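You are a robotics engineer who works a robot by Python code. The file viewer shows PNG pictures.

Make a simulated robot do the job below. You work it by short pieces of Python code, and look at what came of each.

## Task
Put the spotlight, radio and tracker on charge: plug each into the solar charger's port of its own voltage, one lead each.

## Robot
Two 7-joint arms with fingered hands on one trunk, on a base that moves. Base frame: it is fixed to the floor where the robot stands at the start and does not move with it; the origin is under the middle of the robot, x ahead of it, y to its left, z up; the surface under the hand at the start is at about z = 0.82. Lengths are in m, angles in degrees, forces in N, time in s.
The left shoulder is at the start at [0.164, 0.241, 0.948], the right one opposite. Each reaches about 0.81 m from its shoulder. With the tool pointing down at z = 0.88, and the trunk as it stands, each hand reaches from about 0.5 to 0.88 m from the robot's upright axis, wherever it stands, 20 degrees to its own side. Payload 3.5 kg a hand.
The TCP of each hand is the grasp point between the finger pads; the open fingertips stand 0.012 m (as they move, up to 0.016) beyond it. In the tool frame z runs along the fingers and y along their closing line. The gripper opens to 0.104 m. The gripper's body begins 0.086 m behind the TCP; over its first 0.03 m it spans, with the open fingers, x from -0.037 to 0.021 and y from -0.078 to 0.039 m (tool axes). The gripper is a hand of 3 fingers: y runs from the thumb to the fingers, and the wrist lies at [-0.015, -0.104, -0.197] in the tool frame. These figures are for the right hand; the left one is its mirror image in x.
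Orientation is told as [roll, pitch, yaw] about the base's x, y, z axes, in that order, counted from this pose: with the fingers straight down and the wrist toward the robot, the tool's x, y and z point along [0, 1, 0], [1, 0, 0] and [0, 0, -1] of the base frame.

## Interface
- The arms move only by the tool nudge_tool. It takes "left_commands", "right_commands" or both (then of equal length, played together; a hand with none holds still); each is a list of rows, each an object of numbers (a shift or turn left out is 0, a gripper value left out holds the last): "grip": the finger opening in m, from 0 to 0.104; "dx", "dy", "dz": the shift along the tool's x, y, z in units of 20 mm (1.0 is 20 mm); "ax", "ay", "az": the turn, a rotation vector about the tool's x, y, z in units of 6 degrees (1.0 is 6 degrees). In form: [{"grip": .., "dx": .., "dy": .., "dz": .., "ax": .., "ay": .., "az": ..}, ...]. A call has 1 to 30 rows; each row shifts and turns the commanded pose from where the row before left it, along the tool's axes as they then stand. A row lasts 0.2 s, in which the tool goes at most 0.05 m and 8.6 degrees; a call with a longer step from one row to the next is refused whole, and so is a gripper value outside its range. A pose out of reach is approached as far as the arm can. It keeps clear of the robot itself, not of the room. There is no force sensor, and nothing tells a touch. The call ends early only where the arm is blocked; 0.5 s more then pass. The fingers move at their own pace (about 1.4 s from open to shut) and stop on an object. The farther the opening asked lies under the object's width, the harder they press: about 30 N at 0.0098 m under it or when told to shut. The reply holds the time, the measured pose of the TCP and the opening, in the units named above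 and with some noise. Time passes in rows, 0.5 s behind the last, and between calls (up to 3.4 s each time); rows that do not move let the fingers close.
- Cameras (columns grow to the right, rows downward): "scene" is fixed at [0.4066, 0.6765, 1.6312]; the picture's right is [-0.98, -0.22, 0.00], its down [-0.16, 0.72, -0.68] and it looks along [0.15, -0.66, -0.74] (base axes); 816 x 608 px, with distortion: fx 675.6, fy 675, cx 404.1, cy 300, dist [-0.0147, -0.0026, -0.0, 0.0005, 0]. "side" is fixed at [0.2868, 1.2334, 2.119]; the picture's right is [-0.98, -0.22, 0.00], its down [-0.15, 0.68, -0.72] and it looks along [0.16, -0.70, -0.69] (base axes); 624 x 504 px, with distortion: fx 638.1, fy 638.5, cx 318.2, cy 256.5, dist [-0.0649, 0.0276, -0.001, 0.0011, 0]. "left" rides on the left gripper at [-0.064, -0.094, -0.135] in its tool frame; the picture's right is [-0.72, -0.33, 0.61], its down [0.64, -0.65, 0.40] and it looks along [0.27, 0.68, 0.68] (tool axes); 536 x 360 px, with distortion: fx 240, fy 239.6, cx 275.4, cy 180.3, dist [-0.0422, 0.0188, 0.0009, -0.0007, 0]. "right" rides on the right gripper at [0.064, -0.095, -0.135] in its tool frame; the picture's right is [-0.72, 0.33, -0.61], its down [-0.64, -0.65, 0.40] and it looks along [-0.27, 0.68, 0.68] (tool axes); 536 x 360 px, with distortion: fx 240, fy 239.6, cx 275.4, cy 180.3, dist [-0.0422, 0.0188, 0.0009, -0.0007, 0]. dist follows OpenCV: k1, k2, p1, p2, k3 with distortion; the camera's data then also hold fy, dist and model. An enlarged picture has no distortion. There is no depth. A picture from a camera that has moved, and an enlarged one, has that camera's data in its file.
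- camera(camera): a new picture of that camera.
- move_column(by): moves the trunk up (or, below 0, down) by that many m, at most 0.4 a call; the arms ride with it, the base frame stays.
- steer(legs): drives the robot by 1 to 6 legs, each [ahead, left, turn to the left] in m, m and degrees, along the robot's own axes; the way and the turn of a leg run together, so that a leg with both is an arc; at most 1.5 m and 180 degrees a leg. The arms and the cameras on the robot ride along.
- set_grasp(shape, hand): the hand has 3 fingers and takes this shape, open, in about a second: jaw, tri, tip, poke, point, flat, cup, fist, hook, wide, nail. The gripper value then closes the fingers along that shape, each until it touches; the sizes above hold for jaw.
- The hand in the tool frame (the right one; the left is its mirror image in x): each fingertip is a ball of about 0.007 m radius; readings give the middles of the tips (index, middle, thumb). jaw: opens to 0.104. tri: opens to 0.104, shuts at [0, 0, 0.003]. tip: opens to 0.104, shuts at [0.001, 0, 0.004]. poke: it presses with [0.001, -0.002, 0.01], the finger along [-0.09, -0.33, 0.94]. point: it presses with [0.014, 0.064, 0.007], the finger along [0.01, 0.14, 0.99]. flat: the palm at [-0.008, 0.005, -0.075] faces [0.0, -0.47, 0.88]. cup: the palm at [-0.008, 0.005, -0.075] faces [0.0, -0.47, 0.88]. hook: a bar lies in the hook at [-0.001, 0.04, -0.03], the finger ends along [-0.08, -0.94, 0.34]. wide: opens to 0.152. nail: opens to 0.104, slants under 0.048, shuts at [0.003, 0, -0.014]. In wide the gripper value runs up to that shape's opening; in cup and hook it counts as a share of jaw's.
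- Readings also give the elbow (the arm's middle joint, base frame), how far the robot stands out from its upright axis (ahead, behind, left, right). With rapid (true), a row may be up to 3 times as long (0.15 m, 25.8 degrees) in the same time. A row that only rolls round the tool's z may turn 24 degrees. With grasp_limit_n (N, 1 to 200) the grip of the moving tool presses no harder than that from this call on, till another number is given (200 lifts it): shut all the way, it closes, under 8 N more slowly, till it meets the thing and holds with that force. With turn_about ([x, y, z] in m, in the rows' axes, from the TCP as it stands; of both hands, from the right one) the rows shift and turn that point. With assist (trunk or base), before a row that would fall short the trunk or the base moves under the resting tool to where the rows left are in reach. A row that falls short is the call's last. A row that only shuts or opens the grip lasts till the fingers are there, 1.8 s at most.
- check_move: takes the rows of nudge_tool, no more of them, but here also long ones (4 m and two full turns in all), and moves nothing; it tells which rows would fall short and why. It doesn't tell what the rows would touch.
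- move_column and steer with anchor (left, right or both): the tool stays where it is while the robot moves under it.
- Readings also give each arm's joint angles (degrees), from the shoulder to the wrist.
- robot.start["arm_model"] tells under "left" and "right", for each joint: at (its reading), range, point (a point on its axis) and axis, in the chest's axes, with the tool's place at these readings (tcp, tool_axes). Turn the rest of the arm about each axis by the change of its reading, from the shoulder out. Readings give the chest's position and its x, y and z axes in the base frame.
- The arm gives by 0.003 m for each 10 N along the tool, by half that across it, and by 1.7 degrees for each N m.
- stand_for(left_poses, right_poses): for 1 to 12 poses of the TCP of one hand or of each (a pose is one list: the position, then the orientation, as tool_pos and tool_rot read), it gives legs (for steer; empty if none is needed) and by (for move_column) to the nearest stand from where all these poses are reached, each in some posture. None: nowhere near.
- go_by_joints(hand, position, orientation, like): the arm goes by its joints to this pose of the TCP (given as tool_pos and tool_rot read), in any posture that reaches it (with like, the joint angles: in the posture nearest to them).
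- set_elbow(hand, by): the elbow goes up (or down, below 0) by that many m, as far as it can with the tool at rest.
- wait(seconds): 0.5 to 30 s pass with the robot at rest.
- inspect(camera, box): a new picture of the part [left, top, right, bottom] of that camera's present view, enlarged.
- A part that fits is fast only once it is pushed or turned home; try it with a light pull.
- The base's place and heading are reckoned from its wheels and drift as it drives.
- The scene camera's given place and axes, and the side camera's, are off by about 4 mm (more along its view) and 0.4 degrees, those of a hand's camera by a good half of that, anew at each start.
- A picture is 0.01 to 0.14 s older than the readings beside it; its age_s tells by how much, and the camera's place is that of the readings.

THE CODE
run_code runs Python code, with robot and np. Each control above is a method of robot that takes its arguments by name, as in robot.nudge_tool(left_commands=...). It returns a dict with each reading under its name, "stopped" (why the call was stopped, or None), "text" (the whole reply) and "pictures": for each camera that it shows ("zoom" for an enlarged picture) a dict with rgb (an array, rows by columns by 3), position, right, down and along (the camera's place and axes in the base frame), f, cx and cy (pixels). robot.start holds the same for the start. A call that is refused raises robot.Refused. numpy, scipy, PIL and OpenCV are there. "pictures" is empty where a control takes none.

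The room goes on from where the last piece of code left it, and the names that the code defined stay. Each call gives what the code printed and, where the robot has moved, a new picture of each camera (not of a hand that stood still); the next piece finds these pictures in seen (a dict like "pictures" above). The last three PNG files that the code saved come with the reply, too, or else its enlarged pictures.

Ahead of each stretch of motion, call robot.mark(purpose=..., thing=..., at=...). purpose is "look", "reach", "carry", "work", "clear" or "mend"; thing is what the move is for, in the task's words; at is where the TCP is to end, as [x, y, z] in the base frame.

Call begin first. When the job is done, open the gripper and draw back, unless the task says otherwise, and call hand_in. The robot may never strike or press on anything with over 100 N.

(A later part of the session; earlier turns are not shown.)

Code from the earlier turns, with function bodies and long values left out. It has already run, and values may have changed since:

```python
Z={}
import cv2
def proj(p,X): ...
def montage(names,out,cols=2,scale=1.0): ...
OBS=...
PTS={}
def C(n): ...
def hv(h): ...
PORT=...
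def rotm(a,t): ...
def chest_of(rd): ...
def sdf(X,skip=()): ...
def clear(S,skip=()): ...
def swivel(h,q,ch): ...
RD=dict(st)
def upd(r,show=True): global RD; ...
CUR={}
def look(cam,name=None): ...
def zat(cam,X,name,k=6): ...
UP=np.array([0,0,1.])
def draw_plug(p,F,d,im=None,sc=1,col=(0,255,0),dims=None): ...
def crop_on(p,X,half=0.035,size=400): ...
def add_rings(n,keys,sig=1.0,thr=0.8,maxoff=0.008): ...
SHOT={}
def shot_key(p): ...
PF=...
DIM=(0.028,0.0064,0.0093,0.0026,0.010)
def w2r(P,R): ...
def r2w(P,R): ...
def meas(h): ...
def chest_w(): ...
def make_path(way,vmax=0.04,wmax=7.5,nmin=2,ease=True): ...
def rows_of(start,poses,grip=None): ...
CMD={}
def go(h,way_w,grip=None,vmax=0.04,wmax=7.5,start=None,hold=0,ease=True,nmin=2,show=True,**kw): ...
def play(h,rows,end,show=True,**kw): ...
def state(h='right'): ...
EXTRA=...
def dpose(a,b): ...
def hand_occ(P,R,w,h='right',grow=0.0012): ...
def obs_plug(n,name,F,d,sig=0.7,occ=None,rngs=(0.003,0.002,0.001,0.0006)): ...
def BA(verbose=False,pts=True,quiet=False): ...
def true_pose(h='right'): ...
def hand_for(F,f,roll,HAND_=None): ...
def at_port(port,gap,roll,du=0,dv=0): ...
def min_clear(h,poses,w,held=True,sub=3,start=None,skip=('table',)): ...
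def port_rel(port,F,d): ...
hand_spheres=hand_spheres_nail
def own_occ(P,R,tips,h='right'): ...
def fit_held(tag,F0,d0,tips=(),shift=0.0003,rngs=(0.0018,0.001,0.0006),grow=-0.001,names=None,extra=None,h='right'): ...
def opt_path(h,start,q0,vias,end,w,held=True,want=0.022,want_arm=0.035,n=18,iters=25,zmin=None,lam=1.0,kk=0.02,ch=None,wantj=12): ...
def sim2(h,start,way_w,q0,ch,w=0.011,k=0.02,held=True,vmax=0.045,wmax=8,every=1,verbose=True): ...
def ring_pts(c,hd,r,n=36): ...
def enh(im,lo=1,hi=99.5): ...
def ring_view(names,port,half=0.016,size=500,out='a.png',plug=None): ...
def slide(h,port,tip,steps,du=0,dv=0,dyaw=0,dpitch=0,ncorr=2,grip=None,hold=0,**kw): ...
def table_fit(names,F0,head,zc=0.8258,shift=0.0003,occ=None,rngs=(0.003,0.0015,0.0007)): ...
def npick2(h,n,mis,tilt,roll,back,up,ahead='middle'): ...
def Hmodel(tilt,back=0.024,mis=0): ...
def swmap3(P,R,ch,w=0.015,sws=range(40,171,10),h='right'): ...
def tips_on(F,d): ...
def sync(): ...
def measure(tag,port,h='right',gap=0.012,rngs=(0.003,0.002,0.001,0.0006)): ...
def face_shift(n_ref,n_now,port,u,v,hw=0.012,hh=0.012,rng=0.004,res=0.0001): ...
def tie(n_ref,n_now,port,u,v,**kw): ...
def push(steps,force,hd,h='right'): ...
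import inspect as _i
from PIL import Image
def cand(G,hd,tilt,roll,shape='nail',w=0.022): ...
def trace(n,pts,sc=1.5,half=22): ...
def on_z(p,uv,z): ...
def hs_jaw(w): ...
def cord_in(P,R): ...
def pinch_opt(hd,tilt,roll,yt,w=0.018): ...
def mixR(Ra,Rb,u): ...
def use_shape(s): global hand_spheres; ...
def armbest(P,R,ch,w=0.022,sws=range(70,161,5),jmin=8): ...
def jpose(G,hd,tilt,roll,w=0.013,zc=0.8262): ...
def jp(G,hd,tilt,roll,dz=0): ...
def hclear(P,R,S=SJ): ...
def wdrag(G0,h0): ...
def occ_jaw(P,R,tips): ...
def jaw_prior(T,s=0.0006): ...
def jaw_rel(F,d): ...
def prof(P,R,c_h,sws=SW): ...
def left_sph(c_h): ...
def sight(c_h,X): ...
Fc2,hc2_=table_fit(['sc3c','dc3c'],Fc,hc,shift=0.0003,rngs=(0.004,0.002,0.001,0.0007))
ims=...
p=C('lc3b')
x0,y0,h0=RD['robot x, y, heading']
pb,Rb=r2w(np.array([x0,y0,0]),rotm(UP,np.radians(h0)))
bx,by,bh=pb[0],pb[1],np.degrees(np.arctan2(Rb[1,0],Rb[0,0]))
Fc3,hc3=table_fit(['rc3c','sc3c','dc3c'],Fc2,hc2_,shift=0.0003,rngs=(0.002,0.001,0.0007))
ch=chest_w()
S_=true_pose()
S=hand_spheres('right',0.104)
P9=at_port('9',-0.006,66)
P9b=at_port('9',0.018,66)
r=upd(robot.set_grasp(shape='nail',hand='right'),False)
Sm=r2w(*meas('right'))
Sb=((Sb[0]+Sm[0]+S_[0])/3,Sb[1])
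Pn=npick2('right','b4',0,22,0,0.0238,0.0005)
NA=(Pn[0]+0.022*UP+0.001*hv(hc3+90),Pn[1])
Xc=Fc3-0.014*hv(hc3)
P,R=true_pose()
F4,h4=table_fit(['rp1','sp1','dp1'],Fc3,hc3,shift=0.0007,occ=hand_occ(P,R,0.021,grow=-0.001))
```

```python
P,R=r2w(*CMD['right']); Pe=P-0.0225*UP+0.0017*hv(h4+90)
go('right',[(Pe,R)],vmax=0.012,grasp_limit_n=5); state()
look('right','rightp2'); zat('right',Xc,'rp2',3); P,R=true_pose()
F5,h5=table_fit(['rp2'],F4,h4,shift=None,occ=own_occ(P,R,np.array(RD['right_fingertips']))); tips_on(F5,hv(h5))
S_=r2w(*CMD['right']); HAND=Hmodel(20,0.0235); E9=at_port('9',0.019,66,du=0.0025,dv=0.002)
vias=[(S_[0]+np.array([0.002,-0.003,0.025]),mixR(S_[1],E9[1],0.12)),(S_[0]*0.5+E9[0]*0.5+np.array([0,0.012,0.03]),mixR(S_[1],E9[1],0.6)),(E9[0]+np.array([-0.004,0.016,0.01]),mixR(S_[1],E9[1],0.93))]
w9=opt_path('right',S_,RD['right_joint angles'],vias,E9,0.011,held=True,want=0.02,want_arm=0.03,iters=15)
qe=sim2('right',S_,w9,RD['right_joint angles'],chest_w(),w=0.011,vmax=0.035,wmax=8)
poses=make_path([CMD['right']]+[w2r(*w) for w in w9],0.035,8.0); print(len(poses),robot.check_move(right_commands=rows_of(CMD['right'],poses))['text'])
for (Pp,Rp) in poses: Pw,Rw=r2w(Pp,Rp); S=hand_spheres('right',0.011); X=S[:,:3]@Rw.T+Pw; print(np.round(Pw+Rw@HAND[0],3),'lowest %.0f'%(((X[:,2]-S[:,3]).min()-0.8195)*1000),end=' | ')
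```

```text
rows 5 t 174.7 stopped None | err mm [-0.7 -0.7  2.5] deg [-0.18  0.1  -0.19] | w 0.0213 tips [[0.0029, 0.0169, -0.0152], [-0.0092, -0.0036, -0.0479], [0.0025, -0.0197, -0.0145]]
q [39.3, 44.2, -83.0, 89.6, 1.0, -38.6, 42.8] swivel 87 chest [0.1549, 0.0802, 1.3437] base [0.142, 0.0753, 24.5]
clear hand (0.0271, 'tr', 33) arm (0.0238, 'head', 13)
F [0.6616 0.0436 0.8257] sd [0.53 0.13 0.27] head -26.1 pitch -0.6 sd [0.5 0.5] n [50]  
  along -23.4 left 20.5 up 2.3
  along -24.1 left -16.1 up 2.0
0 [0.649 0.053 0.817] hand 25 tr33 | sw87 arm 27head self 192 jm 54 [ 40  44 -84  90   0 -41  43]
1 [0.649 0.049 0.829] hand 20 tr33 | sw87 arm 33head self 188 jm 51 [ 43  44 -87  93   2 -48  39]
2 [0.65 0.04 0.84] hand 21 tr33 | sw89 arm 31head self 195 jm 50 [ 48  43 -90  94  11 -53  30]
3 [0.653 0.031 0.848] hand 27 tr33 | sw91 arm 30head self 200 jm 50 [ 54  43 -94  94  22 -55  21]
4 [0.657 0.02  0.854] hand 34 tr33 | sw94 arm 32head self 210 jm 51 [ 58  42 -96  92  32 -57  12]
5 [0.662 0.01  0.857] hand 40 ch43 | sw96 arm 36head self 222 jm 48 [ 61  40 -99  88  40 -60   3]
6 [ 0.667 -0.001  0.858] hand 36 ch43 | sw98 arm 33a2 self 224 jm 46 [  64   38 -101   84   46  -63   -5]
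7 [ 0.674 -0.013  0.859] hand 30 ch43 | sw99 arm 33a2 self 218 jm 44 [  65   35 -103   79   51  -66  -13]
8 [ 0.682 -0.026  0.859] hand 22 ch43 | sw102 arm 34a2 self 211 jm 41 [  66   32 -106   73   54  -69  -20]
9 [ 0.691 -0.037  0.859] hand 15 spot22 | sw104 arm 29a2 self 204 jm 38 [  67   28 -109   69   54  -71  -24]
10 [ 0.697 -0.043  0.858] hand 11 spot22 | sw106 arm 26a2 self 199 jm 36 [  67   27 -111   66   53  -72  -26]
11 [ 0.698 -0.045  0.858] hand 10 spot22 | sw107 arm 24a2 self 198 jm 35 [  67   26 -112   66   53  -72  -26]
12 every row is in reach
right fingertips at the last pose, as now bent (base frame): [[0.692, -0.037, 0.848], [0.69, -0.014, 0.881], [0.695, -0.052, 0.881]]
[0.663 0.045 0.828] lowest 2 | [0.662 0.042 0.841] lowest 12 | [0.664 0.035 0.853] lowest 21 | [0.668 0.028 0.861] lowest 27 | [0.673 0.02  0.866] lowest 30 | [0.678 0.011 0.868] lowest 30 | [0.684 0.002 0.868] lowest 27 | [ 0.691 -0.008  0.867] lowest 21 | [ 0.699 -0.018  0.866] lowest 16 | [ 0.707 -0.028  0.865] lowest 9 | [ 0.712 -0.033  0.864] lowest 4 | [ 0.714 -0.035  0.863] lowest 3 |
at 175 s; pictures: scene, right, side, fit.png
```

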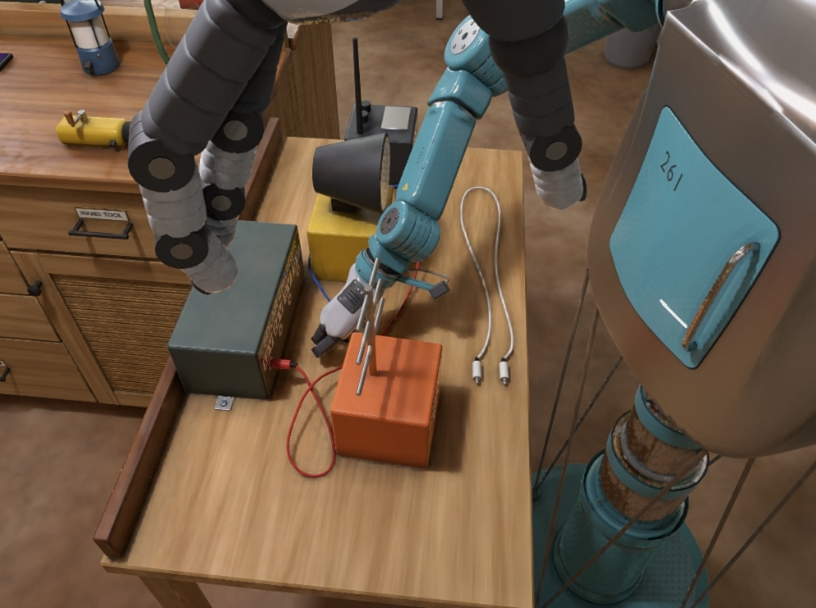

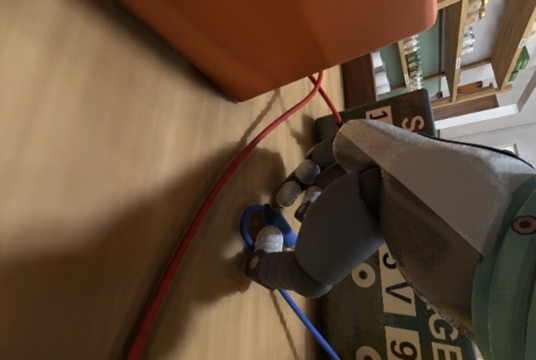

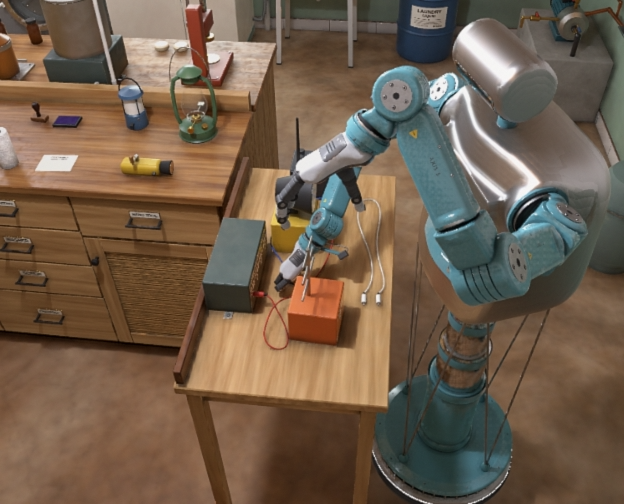

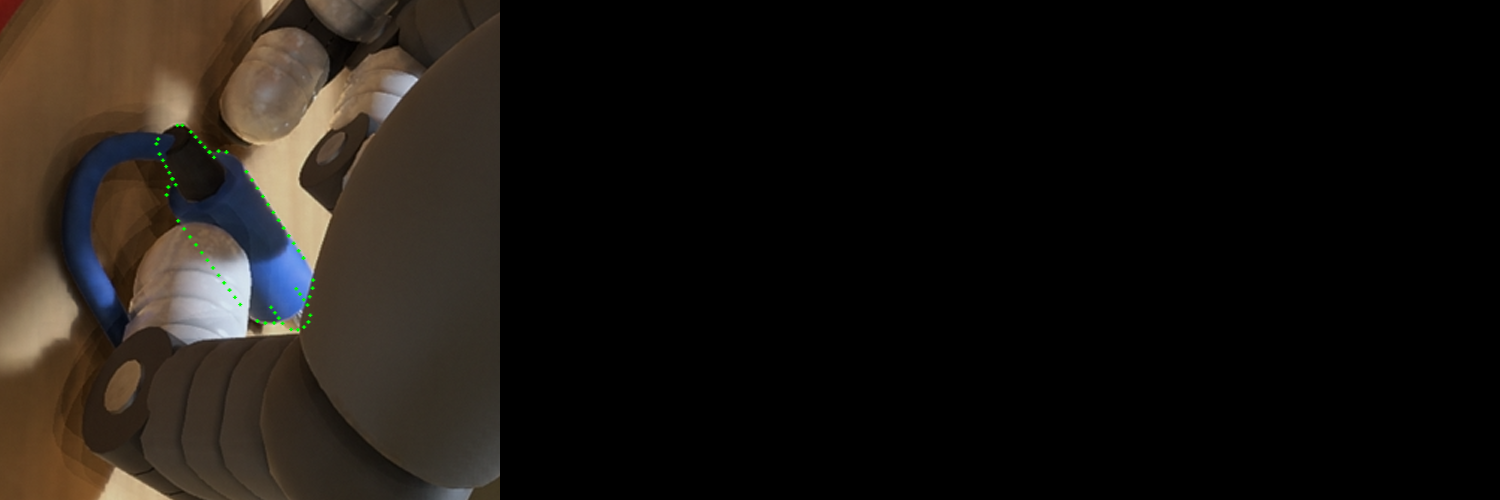

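```python
S=hand_spheres('right',0.011)
for tilt in (16,20):
  for roll in (54,57,60,63,66):
    row=''
    for gap in (0.019,0.0):
        Pp,Rp=hand_for(PORT['9'][0]-gap*hv(6.5),hv(6.5),roll,Hmodel(tilt,0.0235)); X=np.c_[S[:,:3]@Rp.T+Pp,S[:,3]]; D=sdf(X[:,:3])
        row+=' | '+' '.join('%s %.1f(%d)'%(k,((D[k]-X[:,3]).min())*1000,(D[k]-X[:,3]).argmin()) for k in('table','spot','ch'))
    print(tilt,roll,row)
look('scene'); look('side'); P,R=true_pose(); Xc2=P+R@np.array([0,0,-0.03]); zat('scene',Xc2,'sp2',6); zat('side',Xc2,'dp2',7)
def draw_hand(p,P,R,S):
    im=p['rgb'].copy()
    for s in S[:30]:
        X=P+R@s[:3]; uv=proj(p,X); r=s[3]*p['f']/((X-p['position'])@p['along']); cv2.circle(im,(int(uv[0]),int(uv[1])),int(r),(0,255,0),1)
    return im
S2=hand_spheres('right',0.0213); zat('right',Xc2,'rp2b',2)
ims=[draw_hand(crop_on(C(n),Xc2,0.07,600),P,R,S2) for n in('rp2b','sp2')]
# the rolled hand as the hand camera saw it at the port before
p=C('rightn1'); montage(ims,'a.png',cols=2)
```

```text
16 54  | table 10.3(5) spot -0.6(22) ch 25.0(15) | table 10.3(5) spot -0.6(22) ch 6.0(15)
16 57  | table 7.7(5) spot 1.3(22) ch 25.0(15) | table 7.7(5) spot 1.3(22) ch 6.0(15)
16 60  | table 5.2(5) spot 3.3(22) ch 25.0(15) | table 5.2(5) spot 3.3(22) ch 6.0(15)
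16 63  | table 2.7(5) spot 5.3(22) ch 25.0(15) | table 2.7(5) spot 5.3(22) ch 6.0(15)
16 66  | table 0.4(5) spot 7.3(22) ch 25.0(15) | table 0.4(5) spot 7.3(22) ch 6.0(15)
20 54  | table 9.9(5) spot -0.8(22) ch 26.7(15) | table 9.9(5) spot -0.8(22) ch 7.7(15)
20 57  | table 7.3(5) spot 1.1(22) ch 26.7(15) | table 7.3(5) spot 1.1(22) ch 7.7(15)
20 60  | table 4.8(5) spot 3.1(22) ch 26.7(15) | table 4.8(5) spot 3.1(22) ch 7.7(15)
20 63  | table 2.4(5) spot 5.1(22) ch 26.7(15) | table 2.4(5) spot 5.1(22) ch 7.7(15)
20 66  | table 0.1(5) spot 7.1(22) ch 26.7(15) | table 0.1(5) spot 7.1(22) ch 7.7(15)
at 175 s; pictures: a.png
```

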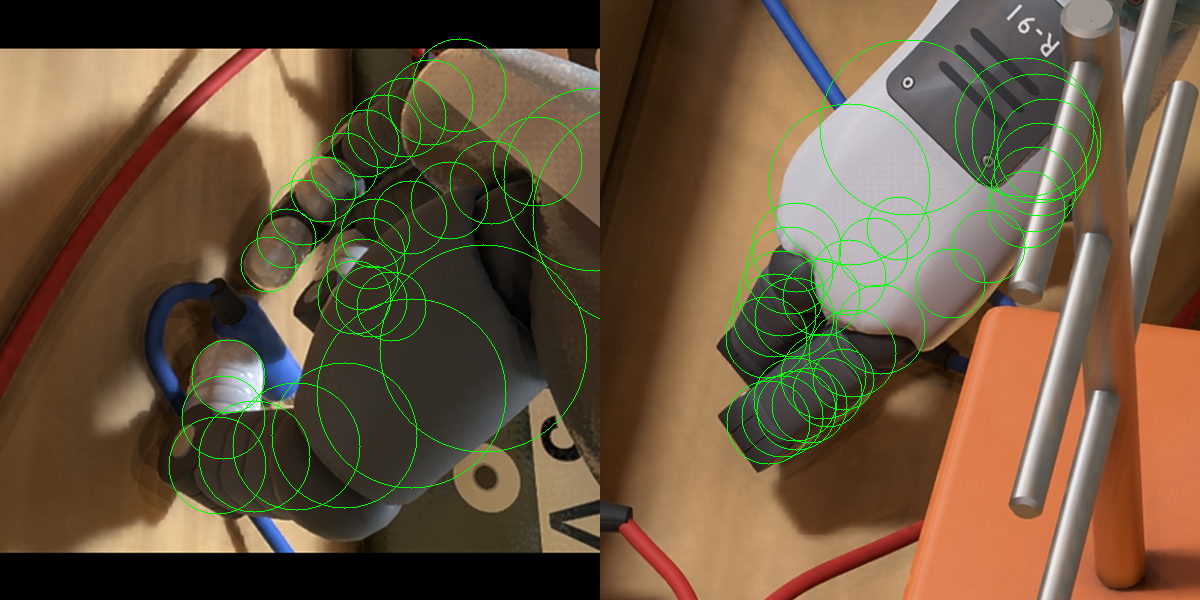

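```python
S_=r2w(*CMD['right']); HAND=Hmodel(20,0.0238); E9=at_port('9',0.019,62,du=0.0025,dv=0.003)
vias=[(S_[0]+np.array([0.002,-0.003,0.025]),mixR(S_[1],E9[1],0.12)),(S_[0]*0.5+E9[0]*0.5+np.array([0,0.012,0.035]),mixR(S_[1],E9[1],0.6)),(E9[0]+np.array([-0.004,0.014,0.014]),mixR(S_[1],E9[1],0.93))]
w9=opt_path('right',S_,RD['right_joint angles'],vias,E9,0.011,held=True,want=0.02,want_arm=0.03,iters=15,zmin=0.848)
qe=sim2('right',S_,w9,RD['right_joint angles'],chest_w(),w=0.011,vmax=0.035,wmax=8.2)
poses=make_path([CMD['right']]+[w2r(*w) for w in w9],0.035,8.2); t=robot.check_move(right_commands=rows_of(CMD['right'],poses))['text']; print(len(poses),t)
mc=min_clear('right',[r2w(*p) for p in poses],0.011,start=S_); print(mc)
if t.startswith('every'):
    play('right',[{'grip':0.0},{'dx':0.0}],CMD['right'],grasp_limit_n=5)
    w=RD['right_gripper_width']
    if 0.006<w<0.0145:
        robot.mark(purpose='carry',thing='blue plug to the charger\'s 9 V port',at=[float(v) for v in E9[0]])
        go('right',w9,vmax=0.035,wmax=8.2,hold=1,grasp_limit_n=4); state()
        F,d,H_=measure('n2','9',gap=0.019); tips_on(F,d)
```

```text
0 [0.649 0.053 0.82 ] hand 25 tr33 | sw87 arm 26head self 193 jm 53 [ 40  44 -84  91   1 -41  42]
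1 [0.649 0.049 0.839] hand 20 tr33 | sw87 arm 34head self 189 jm 49 [ 44  44 -87  95   5 -50  38]
2 [0.652 0.04  0.857] hand 22 tr33 | sw88 arm 37head self 193 jm 47 [ 50  44 -90  97  13 -57  30]
3 [0.657 0.029 0.87 ] hand 28 tr33 | sw90 arm 40head self 200 jm 47 [ 55  43 -93  97  23 -61  21]
4 [0.663 0.017 0.879] hand 37 tr33 | sw92 arm 40a2 self 210 jm 49 [ 60  42 -95  95  31 -64  12]
5 [0.669 0.005 0.88 ] hand 34 ch43 | sw94 arm 35a2 self 221 jm 48 [ 63  41 -98  91  37 -67   4]
6 [ 0.674 -0.009  0.878] hand 29 ch43 | sw96 arm 32a2 self 226 jm 47 [  64   38 -100   87   43  -68   -5]
7 [ 0.681 -0.022  0.872] hand 24 ch43 | sw99 arm 31a2 self 221 jm 44 [  66   36 -103   82   47  -69  -13]
8 [ 0.689 -0.035  0.865] hand 14 spot22 | sw101 arm 30a2 self 214 jm 42 [  66   33 -105   75   50  -70  -21]
9 [ 0.696 -0.043  0.86 ] hand 9 spot22 | sw103 arm 30a2 self 208 jm 40 [  66   30 -107   71   51  -71  -25]
10 [ 0.698 -0.045  0.858] hand 7 spot22 | sw104 arm 30a2 self 206 jm 39 [  66   30 -108   70   51  -71  -26]
11 every row is in reach
right fingertips at the last pose, as now bent (base frame): [[0.692, -0.036, 0.849], [0.69, -0.015, 0.884], [0.695, -0.053, 0.881]]
25tr33 20tr33 21tr33 24tr33 31tr33 31a143 29ch44 24ch44 14spot22 9spot22 7spot22
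rows 2 t 175.8 stopped None | err mm [0.9 3.2 2.5] deg [ 0.22 -0.01 -0.29] | w 0.011 tips [[0.0031, 0.0109, -0.014], [-0.0092, -0.0036, -0.0479], [0.002, -0.0137, -0.0144]]
q [39.2, 44.2, -82.8, 89.6, 0.7, -38.3, 43.1] swivel 87 chest [0.1552, 0.0809, 1.3436] base [0.142, 0.0754, 24.6]
rows 12 t 178.4 stopped None | err mm [ 0.3 -1.1  1. ] deg [ 0.22 -0.26 -0.02] | w 0.0091 tips [[0.0031, 0.0109, -0.014], [-0.0085, -0.0033, -0.054], [0.0025, -0.0133, -0.0162]]
q [61.9, 30.9, -100.9, 70.1, 46.4, -73.6, -28.6] swivel 98 chest [0.1555, 0.0804, 1.3441] base [0.142, 0.0754, 24.6]
clear hand (0.0059, 'spot', 22) arm (0.031, 'a2', 1)
pic-cmd [ 0.35 -0.07  0.08  0.15 -0.34 -0.1 ]
F [ 0.7138 -0.0359  0.862 ] sd [0.53 0.5  0.68] head 3.1 pitch -2.5 sd [0.3 0.6] n [40, 0, 11]  [ 0.1  0.1  0.  -0.   0.1  0. ]
in hand: F [-18.2   0.4  -2. ] d [-0.9115  0.0164  0.411 ] tilt 24.3 mis -0.9
  tip along -24.2 off [-0.7 10.9 -2.1]
  tip along -24.9 off [ -2.  -13.3  -4. ]
tip: gap 9.9 left 0.7 up 0.3 | front: gap 19.1 left 1.2 up 0.7 | yaw -3.4 pitch -2.5
  along -24.2 left 7.1 up -7.5
  along -24.9 left -2.3 up 14.9
at 182 s; pictures: scene, right, side, fit.png
```

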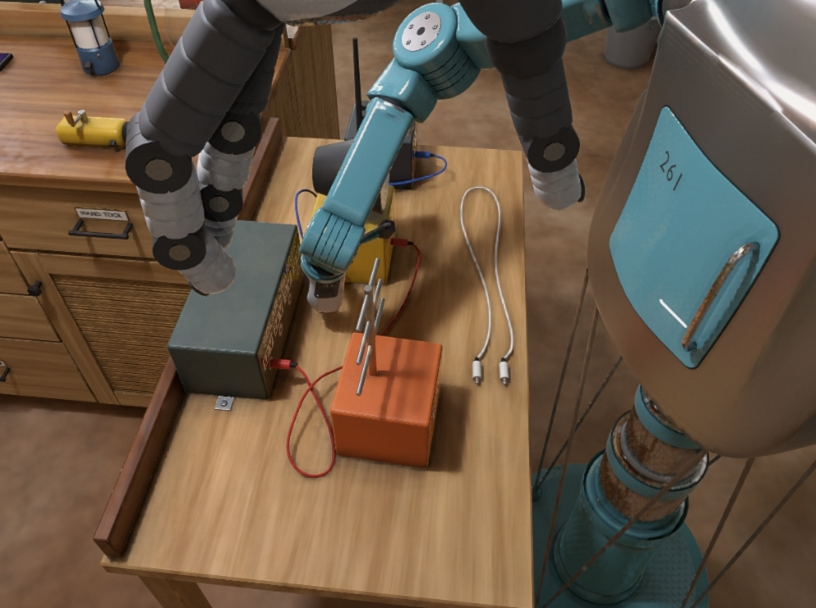

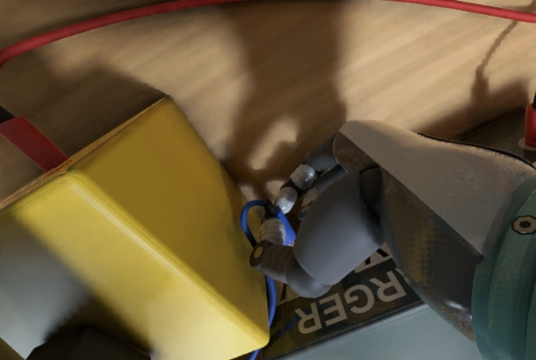

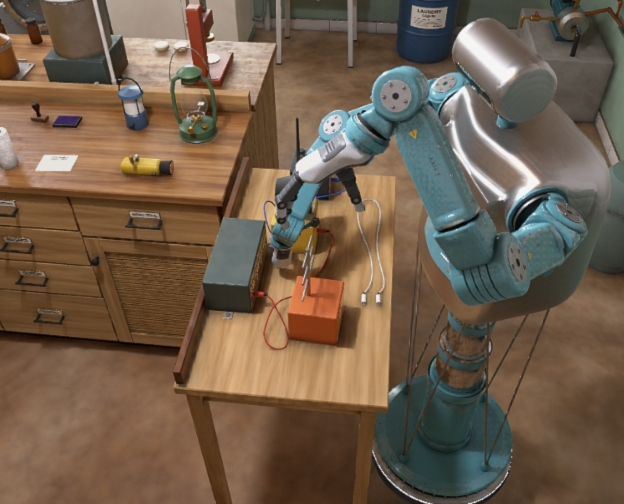

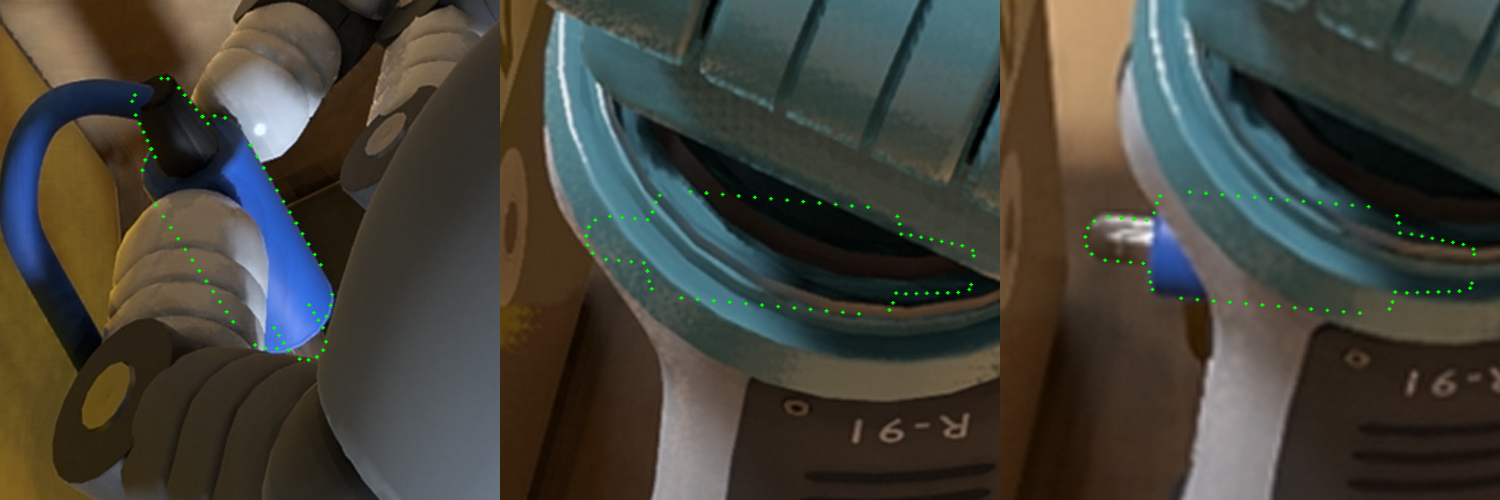

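```python
def meas9(tag,Hp,gap):
    c,hd=PORT['9']; Xp=c-gap*hv(hd)
    for k in('scene','side','right'): look(k,k+tag)
    zat('right',Xp-0.008*hv(hd),'r'+tag,4); zat('scene',Xp,'s'+tag,6); zat('side',Xp,'d'+tag,6); zat('right',c+0.05*UP,'r'+tag+'t',3)
    sk=shot_key(Z['r'+tag+'t']); same=sk==shot_key(Z['r'+tag])==shot_key(CUR['right'])
    SHOT[sk]=np.zeros(6); X,s,a,b=face_shift('rc3b','r'+tag+'t','9',0.006,0.052,hw=0.016,hh=0.009,rng=0.003)
    if same and np.abs(s).max()<0.0025: tie('rc3b','r'+tag+'t','9',0.006,0.052,hw=0.016,hh=0.009,rng=0.003)
    montage([enh(a),enh(b)],'a.png')
    P,R=true_pose(); print('same',same,'pic-cmd',dpose(w2r(P,R),CMD['right']),'w',RD['right_gripper_width'])
    F,d,H_=fit_held(tag,P+R@Hp[0],R@Hp[1],shift=0.0003,rngs=(0.002,0.0012,0.0006),names=['r'+tag,'d'+tag]); port_rel('9',F,d); return F,d,H_
def errs(port,F,d):
    c,hd=PORT[port]; f=hv(hd); l=hv(hd+90); X=F+d*DIM[2]; return X,(c-X)@f,(X-c)@l,(X-c)[2],np.degrees(np.arctan2(d@l,d@f)),np.degrees(np.arcsin(d[2]))
F,d,H3=meas9('n3',H_,0.019); X,g,u,v,yw,pt=errs('9',F,d)
import shutil; shutil.copy('fit.png','b.png')
if 0.006<g<0.013 and abs(u)<0.004 and abs(v)<0.004 and abs(yw)<9 and abs(pt)<9:
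    slide('right','9',X,((g-0.0023)*0.5,g-0.0023),du=-u,dv=-v,dyaw=-0.8*yw,dpitch=-0.8*pt,ncorr=2,grasp_limit_n=4); state()
    F,d,H4=meas9('n4',H3,0.0116); tips_on(F,d)
```

```text
shift right, up [ 1.4 -0.6] score 0.98
shift right, up [ 1.4 -0.6] score 0.98
shot shift [0.43 1.27 0.28] ray [ 0.86 -0.19 -0.47]
same True pic-cmd [ 0.79  1.2   0.35  0.15 -0.34 -0.09] w 0.0091
F [ 0.7135 -0.0353  0.8629] sd [0.34 0.32 0.46] head 2.1 pitch -2.4 sd [0.2 0.5] n [44, 10]  [ 0.1 -0.   0.  -0.1]
in hand: F [-17.4  -0.4  -2.1] d [-0.9058  0.0066  0.4237] tilt 25.1 mis -0.4
  tip along -23.5 off [-0.8 11.5 -2. ]
  tip along -24.1 off [ -1.9 -12.7  -3.9]
tip: gap 10.1 left 1.2 up 1.2 | front: gap 19.4 left 1.9 up 1.6 | yaw -4.4 pitch -2.4
rows 2 t 184.3 stopped None | err mm [ 0.3 -2.3 -0. ] deg [-0.32  0.14  0.21] | w 0.009 tips [[0.0031, 0.0109, -0.014], [-0.0085, -0.0033, -0.054], [0.0025, -0.0133, -0.0162]]
q [61.8, 31.7, -102.0, 71.1, 43.3, -71.5, -29.2] swivel 99 chest [0.1555, 0.0805, 1.3441] base [0.142, 0.0754, 24.6]
clear hand (0.0031, 'spot', 22) arm (0.0303, 'head', 15)
shift right, up [ 1.7 -1.2] score 0.97
shift right, up [ 1.7 -1.2] score 0.97
shot shift [0.64 1.56 0.78] ray [ 0.88 -0.14 -0.45]
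same True pic-cmd [-1.33 -0.1   0.2  -0.31  0.09  0.04] w 0.009
F [ 0.721  -0.0366  0.8606] sd [0.34 0.31 0.5 ] head 5.9 pitch -0.2 sd [0.2 0.5] n [44, 24]  [-0.1  0.2  0.1  0.2]
in hand: F [-17.8   0.1  -0.9] d [-0.9084  0.0023  0.4181] tilt 24.7 mis -0.1
  tip along -24.5 off [-1.3 10.9 -2.9]
  tip along -24.9 off [ -2.3 -13.3  -4.9]
tip: gap 2.7 left -0.4 up -0.7 | front: gap 12.0 left -0.3 up -0.7 | yaw -0.6 pitch -0.2
  along -24.5 left 7.9 up -8.0
  along -24.9 left -1.4 up 14.4
at 185 s; pictures: scene, right, side, b.png, a.png, fit.png
```

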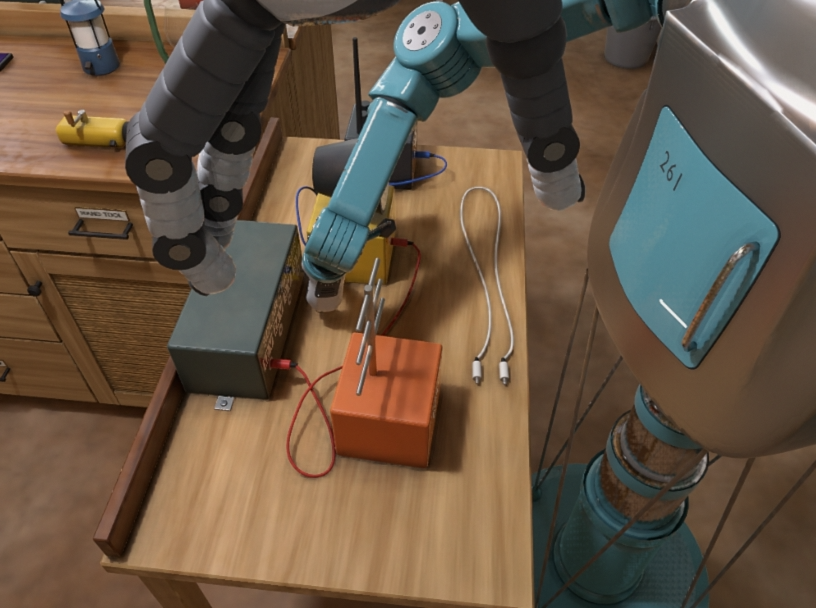

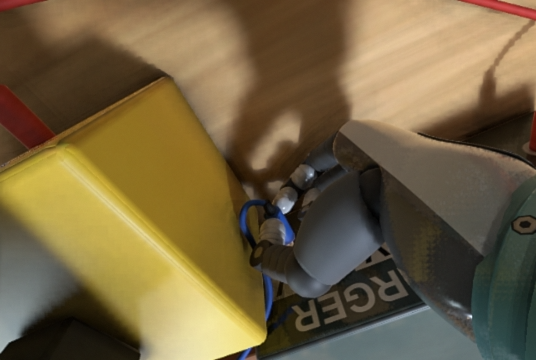

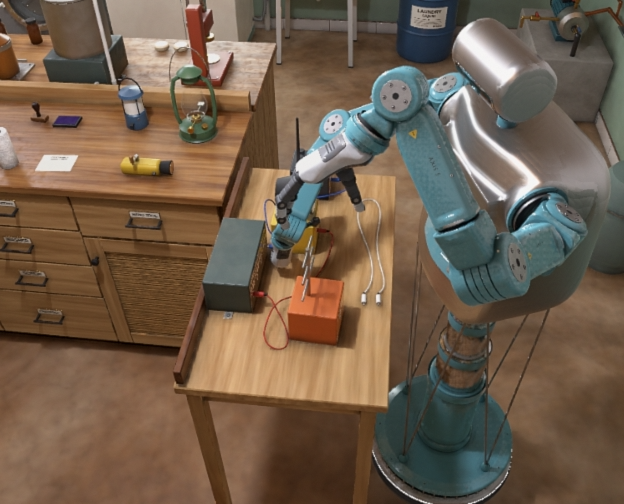

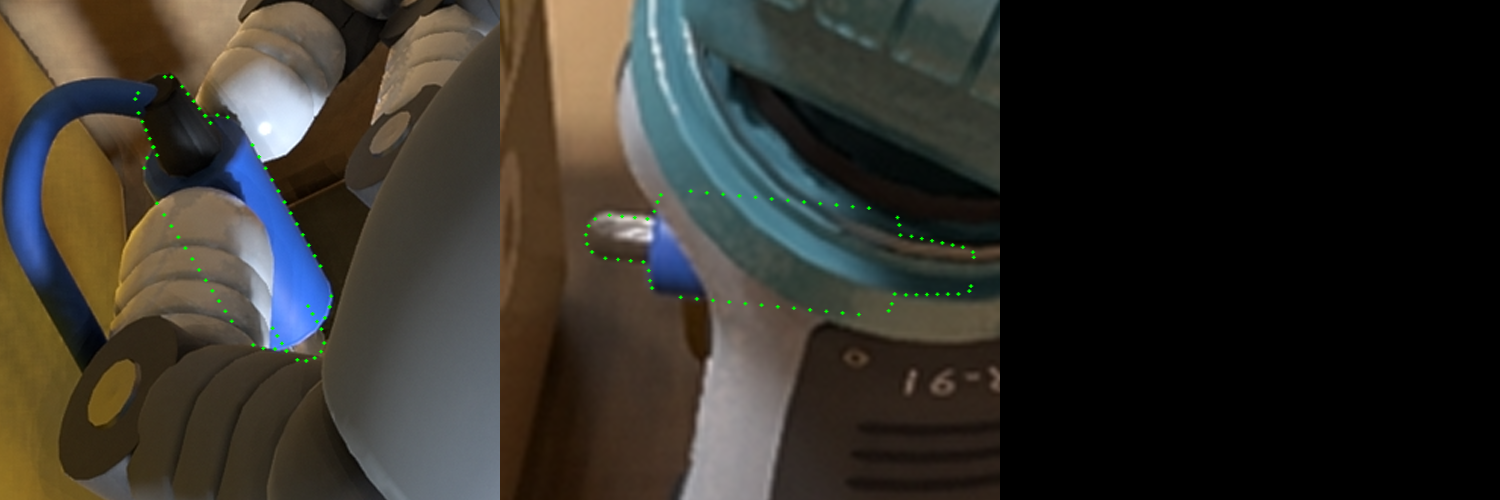

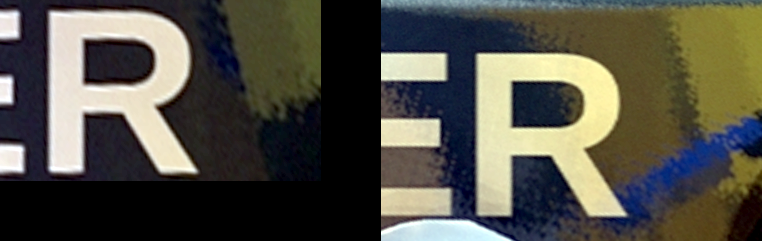

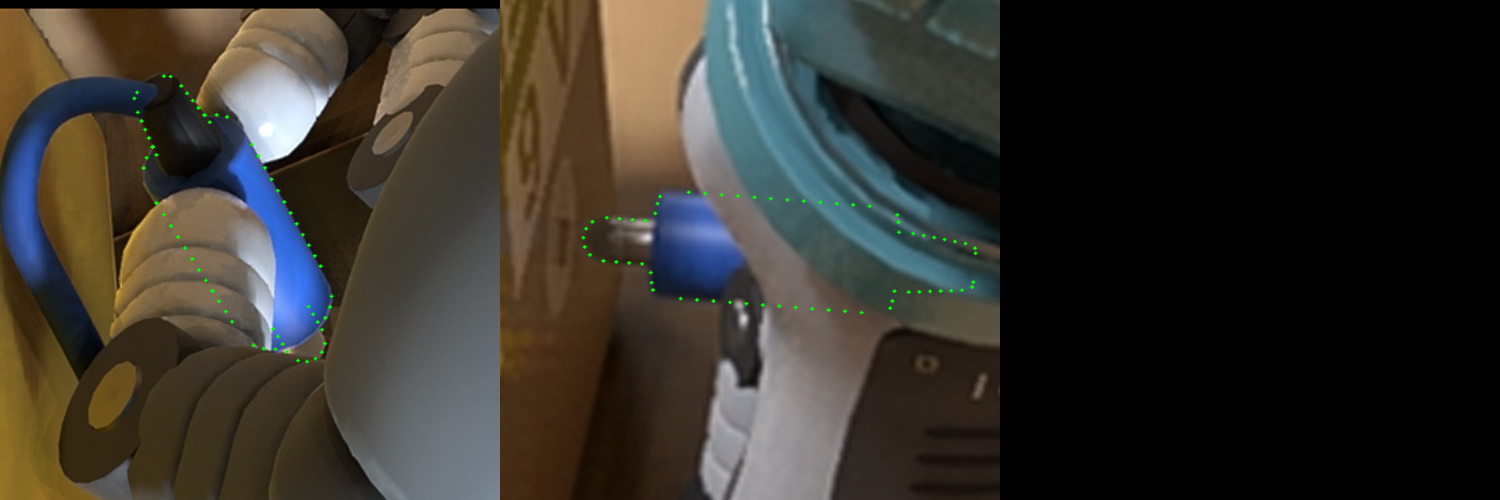

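```python
robot.mark(purpose='work',thing='blue plug into the charger\'s 9 V port',at=[float(v) for v in true_pose()[0]+0.012*hv(6.5)])
X,g,u,v,yw,pt=errs('9',F,d)
slide('right','9',X,(0.0015,0.0055),du=0.0003,dv=0.0005,ncorr=1,grasp_limit_n=4); state()
F,d,H5=meas9('n5',H4,0.0065); tips_on(F,d)
```

```text
rows 2 t 185.2 stopped None | err mm [ 0.3 -1.6  0.3] deg [-0.13  0.23 -0.18] | w 0.0091 tips [[0.0031, 0.0109, -0.014], [-0.0085, -0.0033, -0.054], [0.0025, -0.0133, -0.0162]]
q [61.9, 31.2, -101.7, 69.7, 43.8, -71.1, -30.2] swivel 99 chest [0.1552, 0.0805, 1.3441] base [0.142, 0.0754, 24.6]
clear hand (0.0037, 'spot', 22) arm (0.0316, 'head', 15)
shift right, up [ 1.5 -1.3] score 0.87
shift right, up [ 1.5 -1.3] score 0.87
shot shift [0.68 1.35 0.85] ray [ 0.87 -0.15 -0.46]
same True pic-cmd [-0.27 -0.17 -0.46 -0.1   0.14 -0.09] w 0.0091
F [ 0.7244 -0.0358  0.8613] sd [0.36 0.3  0.42] head 5.5 pitch -1.0 sd [0.2 0.4] n [43, 21]  [-0.1 -0.1 -0.1 -0. ]
in hand: F [-16.4  -0.3  -2.2] d [-0.9046  0.0106  0.4262] tilt 25.2 mis -0.6
  tip along -22.6 off [-0.9 11.5 -2.2]
  tip along -23.2 off [ -2.1 -12.7  -4.1]
tip: gap -0.7 left -0.0 up -0.2 | front: gap 8.6 left 0.1 up -0.0 | yaw -1.0 pitch -1.0
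  along -22.6 left 7.5 up -8.6
  along -23.2 left -1.8 up 13.8
at 185 s; pictures: scene, right, side, a.png, fit.png
```

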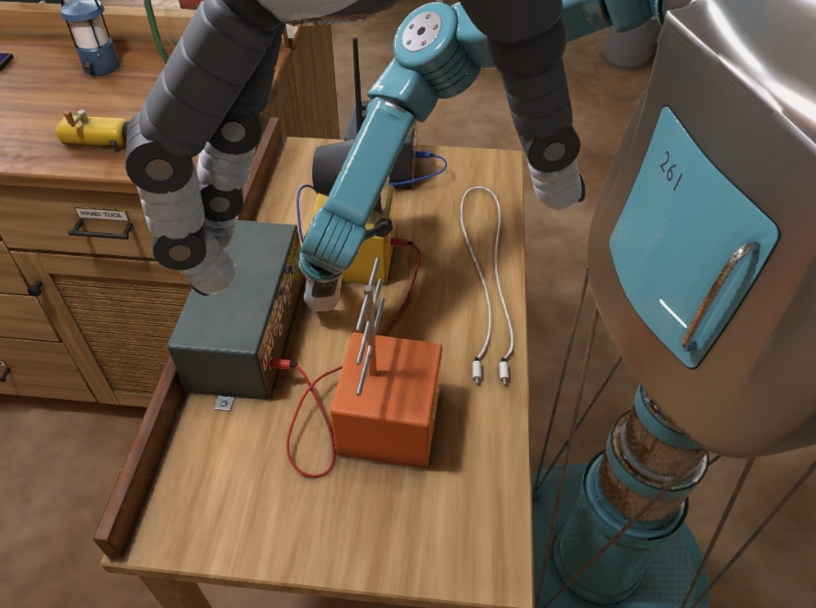

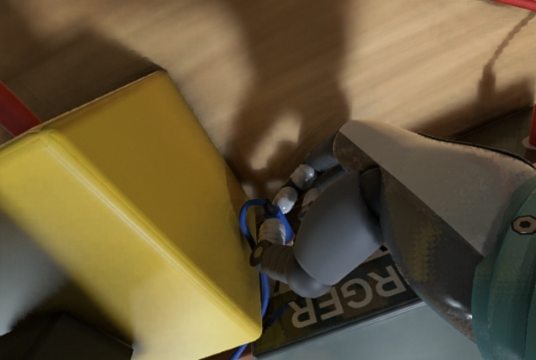

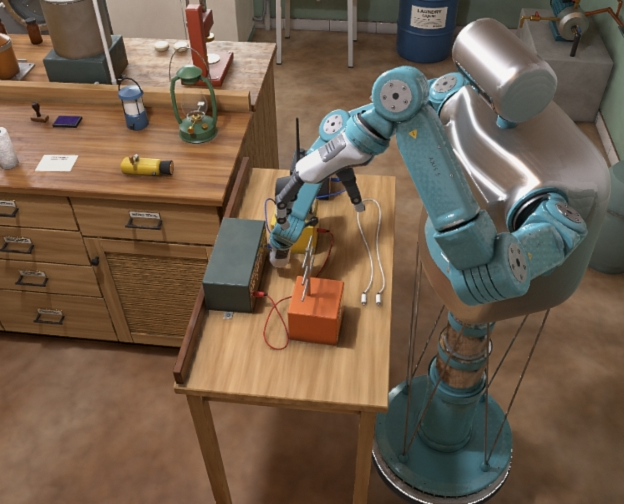

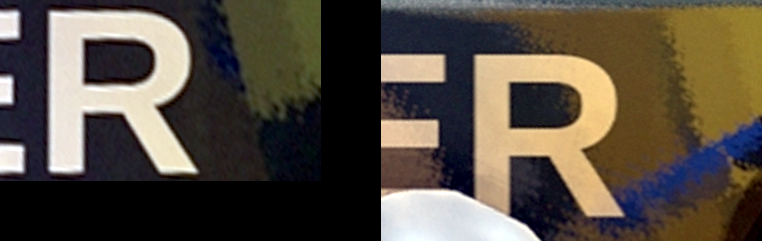

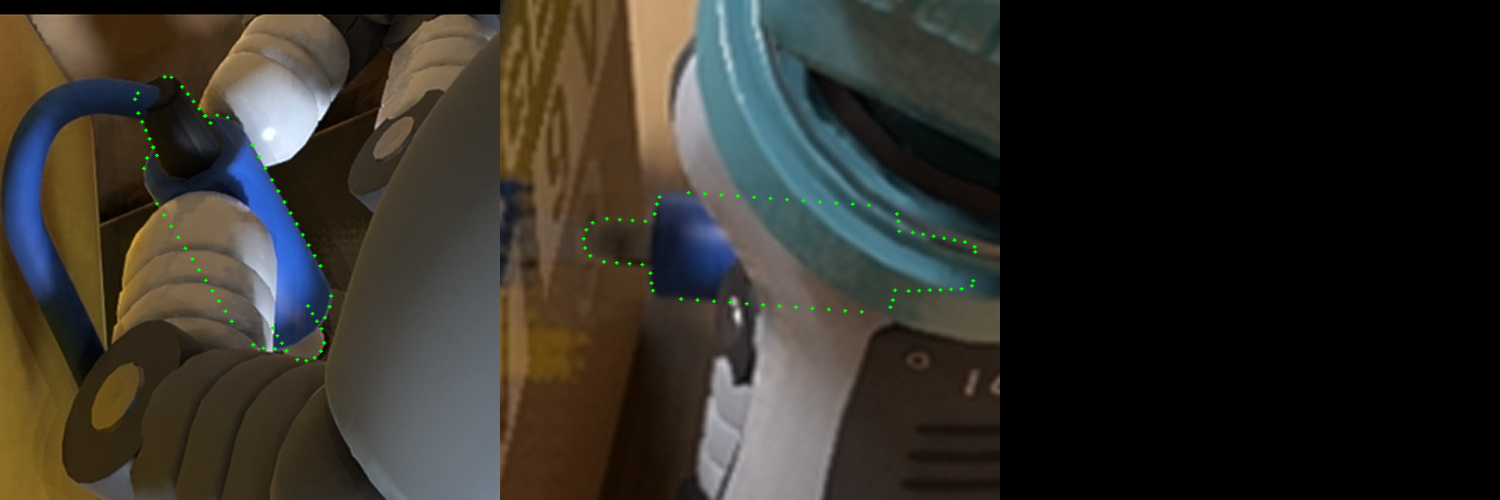

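```python
ring_view(['sn5','dn5','sn4','dn4'],'9',half=0.014,size=400,out='a.png',plug=(F,d))
c,hd=PORT['9']; p=crop_on(C('rn5'),c-0.004*hv(hd),0.012,500); im=enh(p['rgb'])
for X_ in ring_pts(c,hd,0.0095,36): uv=proj(p,X_); cv2.circle(im,(int(uv[0]),int(uv[1])),2,(0,255,0),-1)
Image.fromarray(draw_plug(p,F,d,im=im,col=(255,0,255))).save('b.png')
```

```text
at 185 s; pictures: a.png, b.png
```

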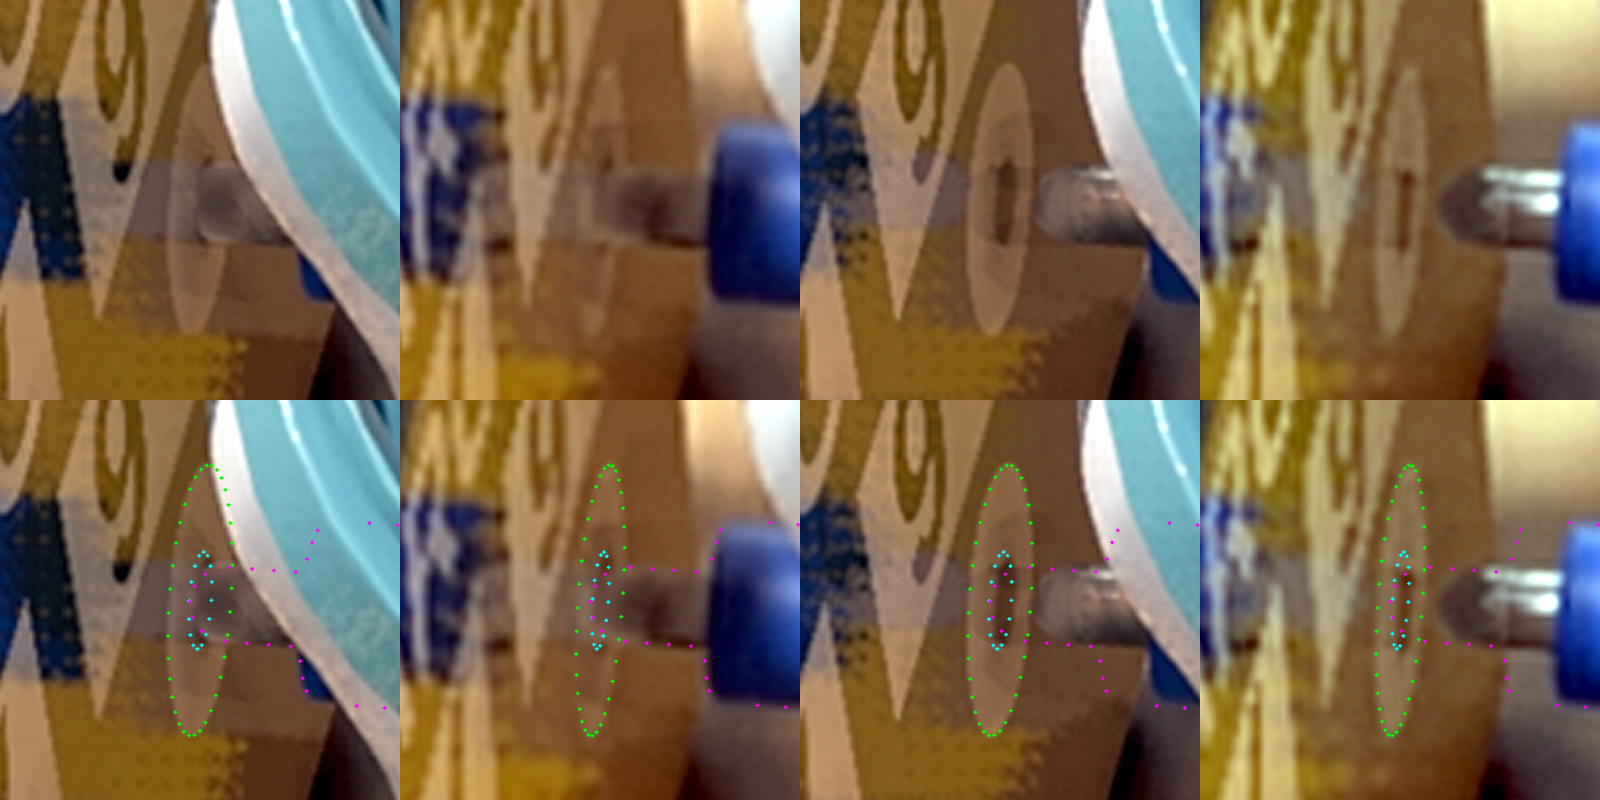

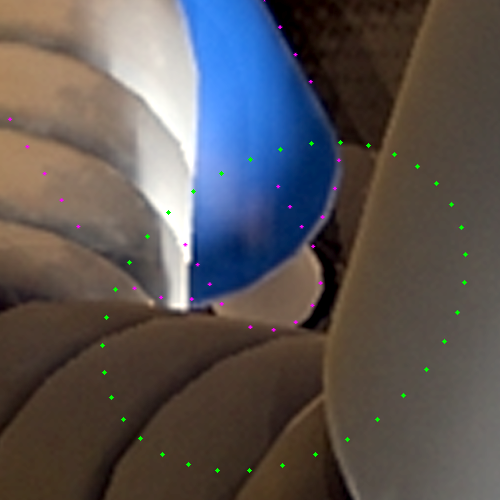

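```python
push((0.0003,0.003,0.007,0.011,0.0142,0.0162),30,6.5); state()
def seam9(tag,Hp=None):
    c,hd=PORT['9']
    for k in('scene','side','right'): look(k,k+tag)
    zat('right',c-0.014*hv(hd),'r'+tag,4); zat('scene',c-0.012*hv(hd),'s'+tag,6); zat('side',c-0.012*hv(hd),'d'+tag,6)
    F,d,H_=fit_held(tag,c-0.0015*hv(hd),hv(hd),shift=0.0008,rngs=(0.0025,0.0012,0.0006),names=['r'+tag,'d'+tag]); port_rel('9',F,d); return F,d
F,d=seam9('n6'); ring_view(['sn6','dn6'],'9',half=0.016,size=400,out='a.png',plug=(F,d))
```

```text
rows 6 t 186.8 stopped None | err mm [-7.  -1.5 -1.4] deg [-0.06  0.52  0.09] | w 0.0063 tips [[0.0044, 0.0107, -0.0138], [-0.0091, -0.0021, -0.0576], [0.0057, -0.0129, -0.0147]]
q [61.9, 29.5, -101.1, 65.3, 45.1, -69.8, -33.1] swivel 99 chest [0.154, 0.0814, 1.3436] base [0.1419, 0.0754, 24.5]
clear hand (0.0063, 'ch', 15) arm (0.0336, 'head', 16)
F [ 0.7331 -0.0371  0.8588] sd [0.71 0.71 0.8 ] head 6.0 pitch 4.9 sd [0.3 0.8] n [39, 15]  [ 0.   0.1  0.1 -0. ]
in hand: F [-15.8  -0.8  -0.3] d [-0.9247 -0.0837  0.3714] tilt 21.9 mis 4.8
  tip along -24.6 off [-2.6  9.5 -4.3]
  tip along -24.2 off [ -0.9 -14.1  -5.4]
tip: gap -9.2 left -2.2 up -1.7 | front: gap 0.1 left -2.2 up -2.5 | yaw -0.5 pitch 4.9
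at 187 s; pictures: scene, right, side, fit.png, a.png
```

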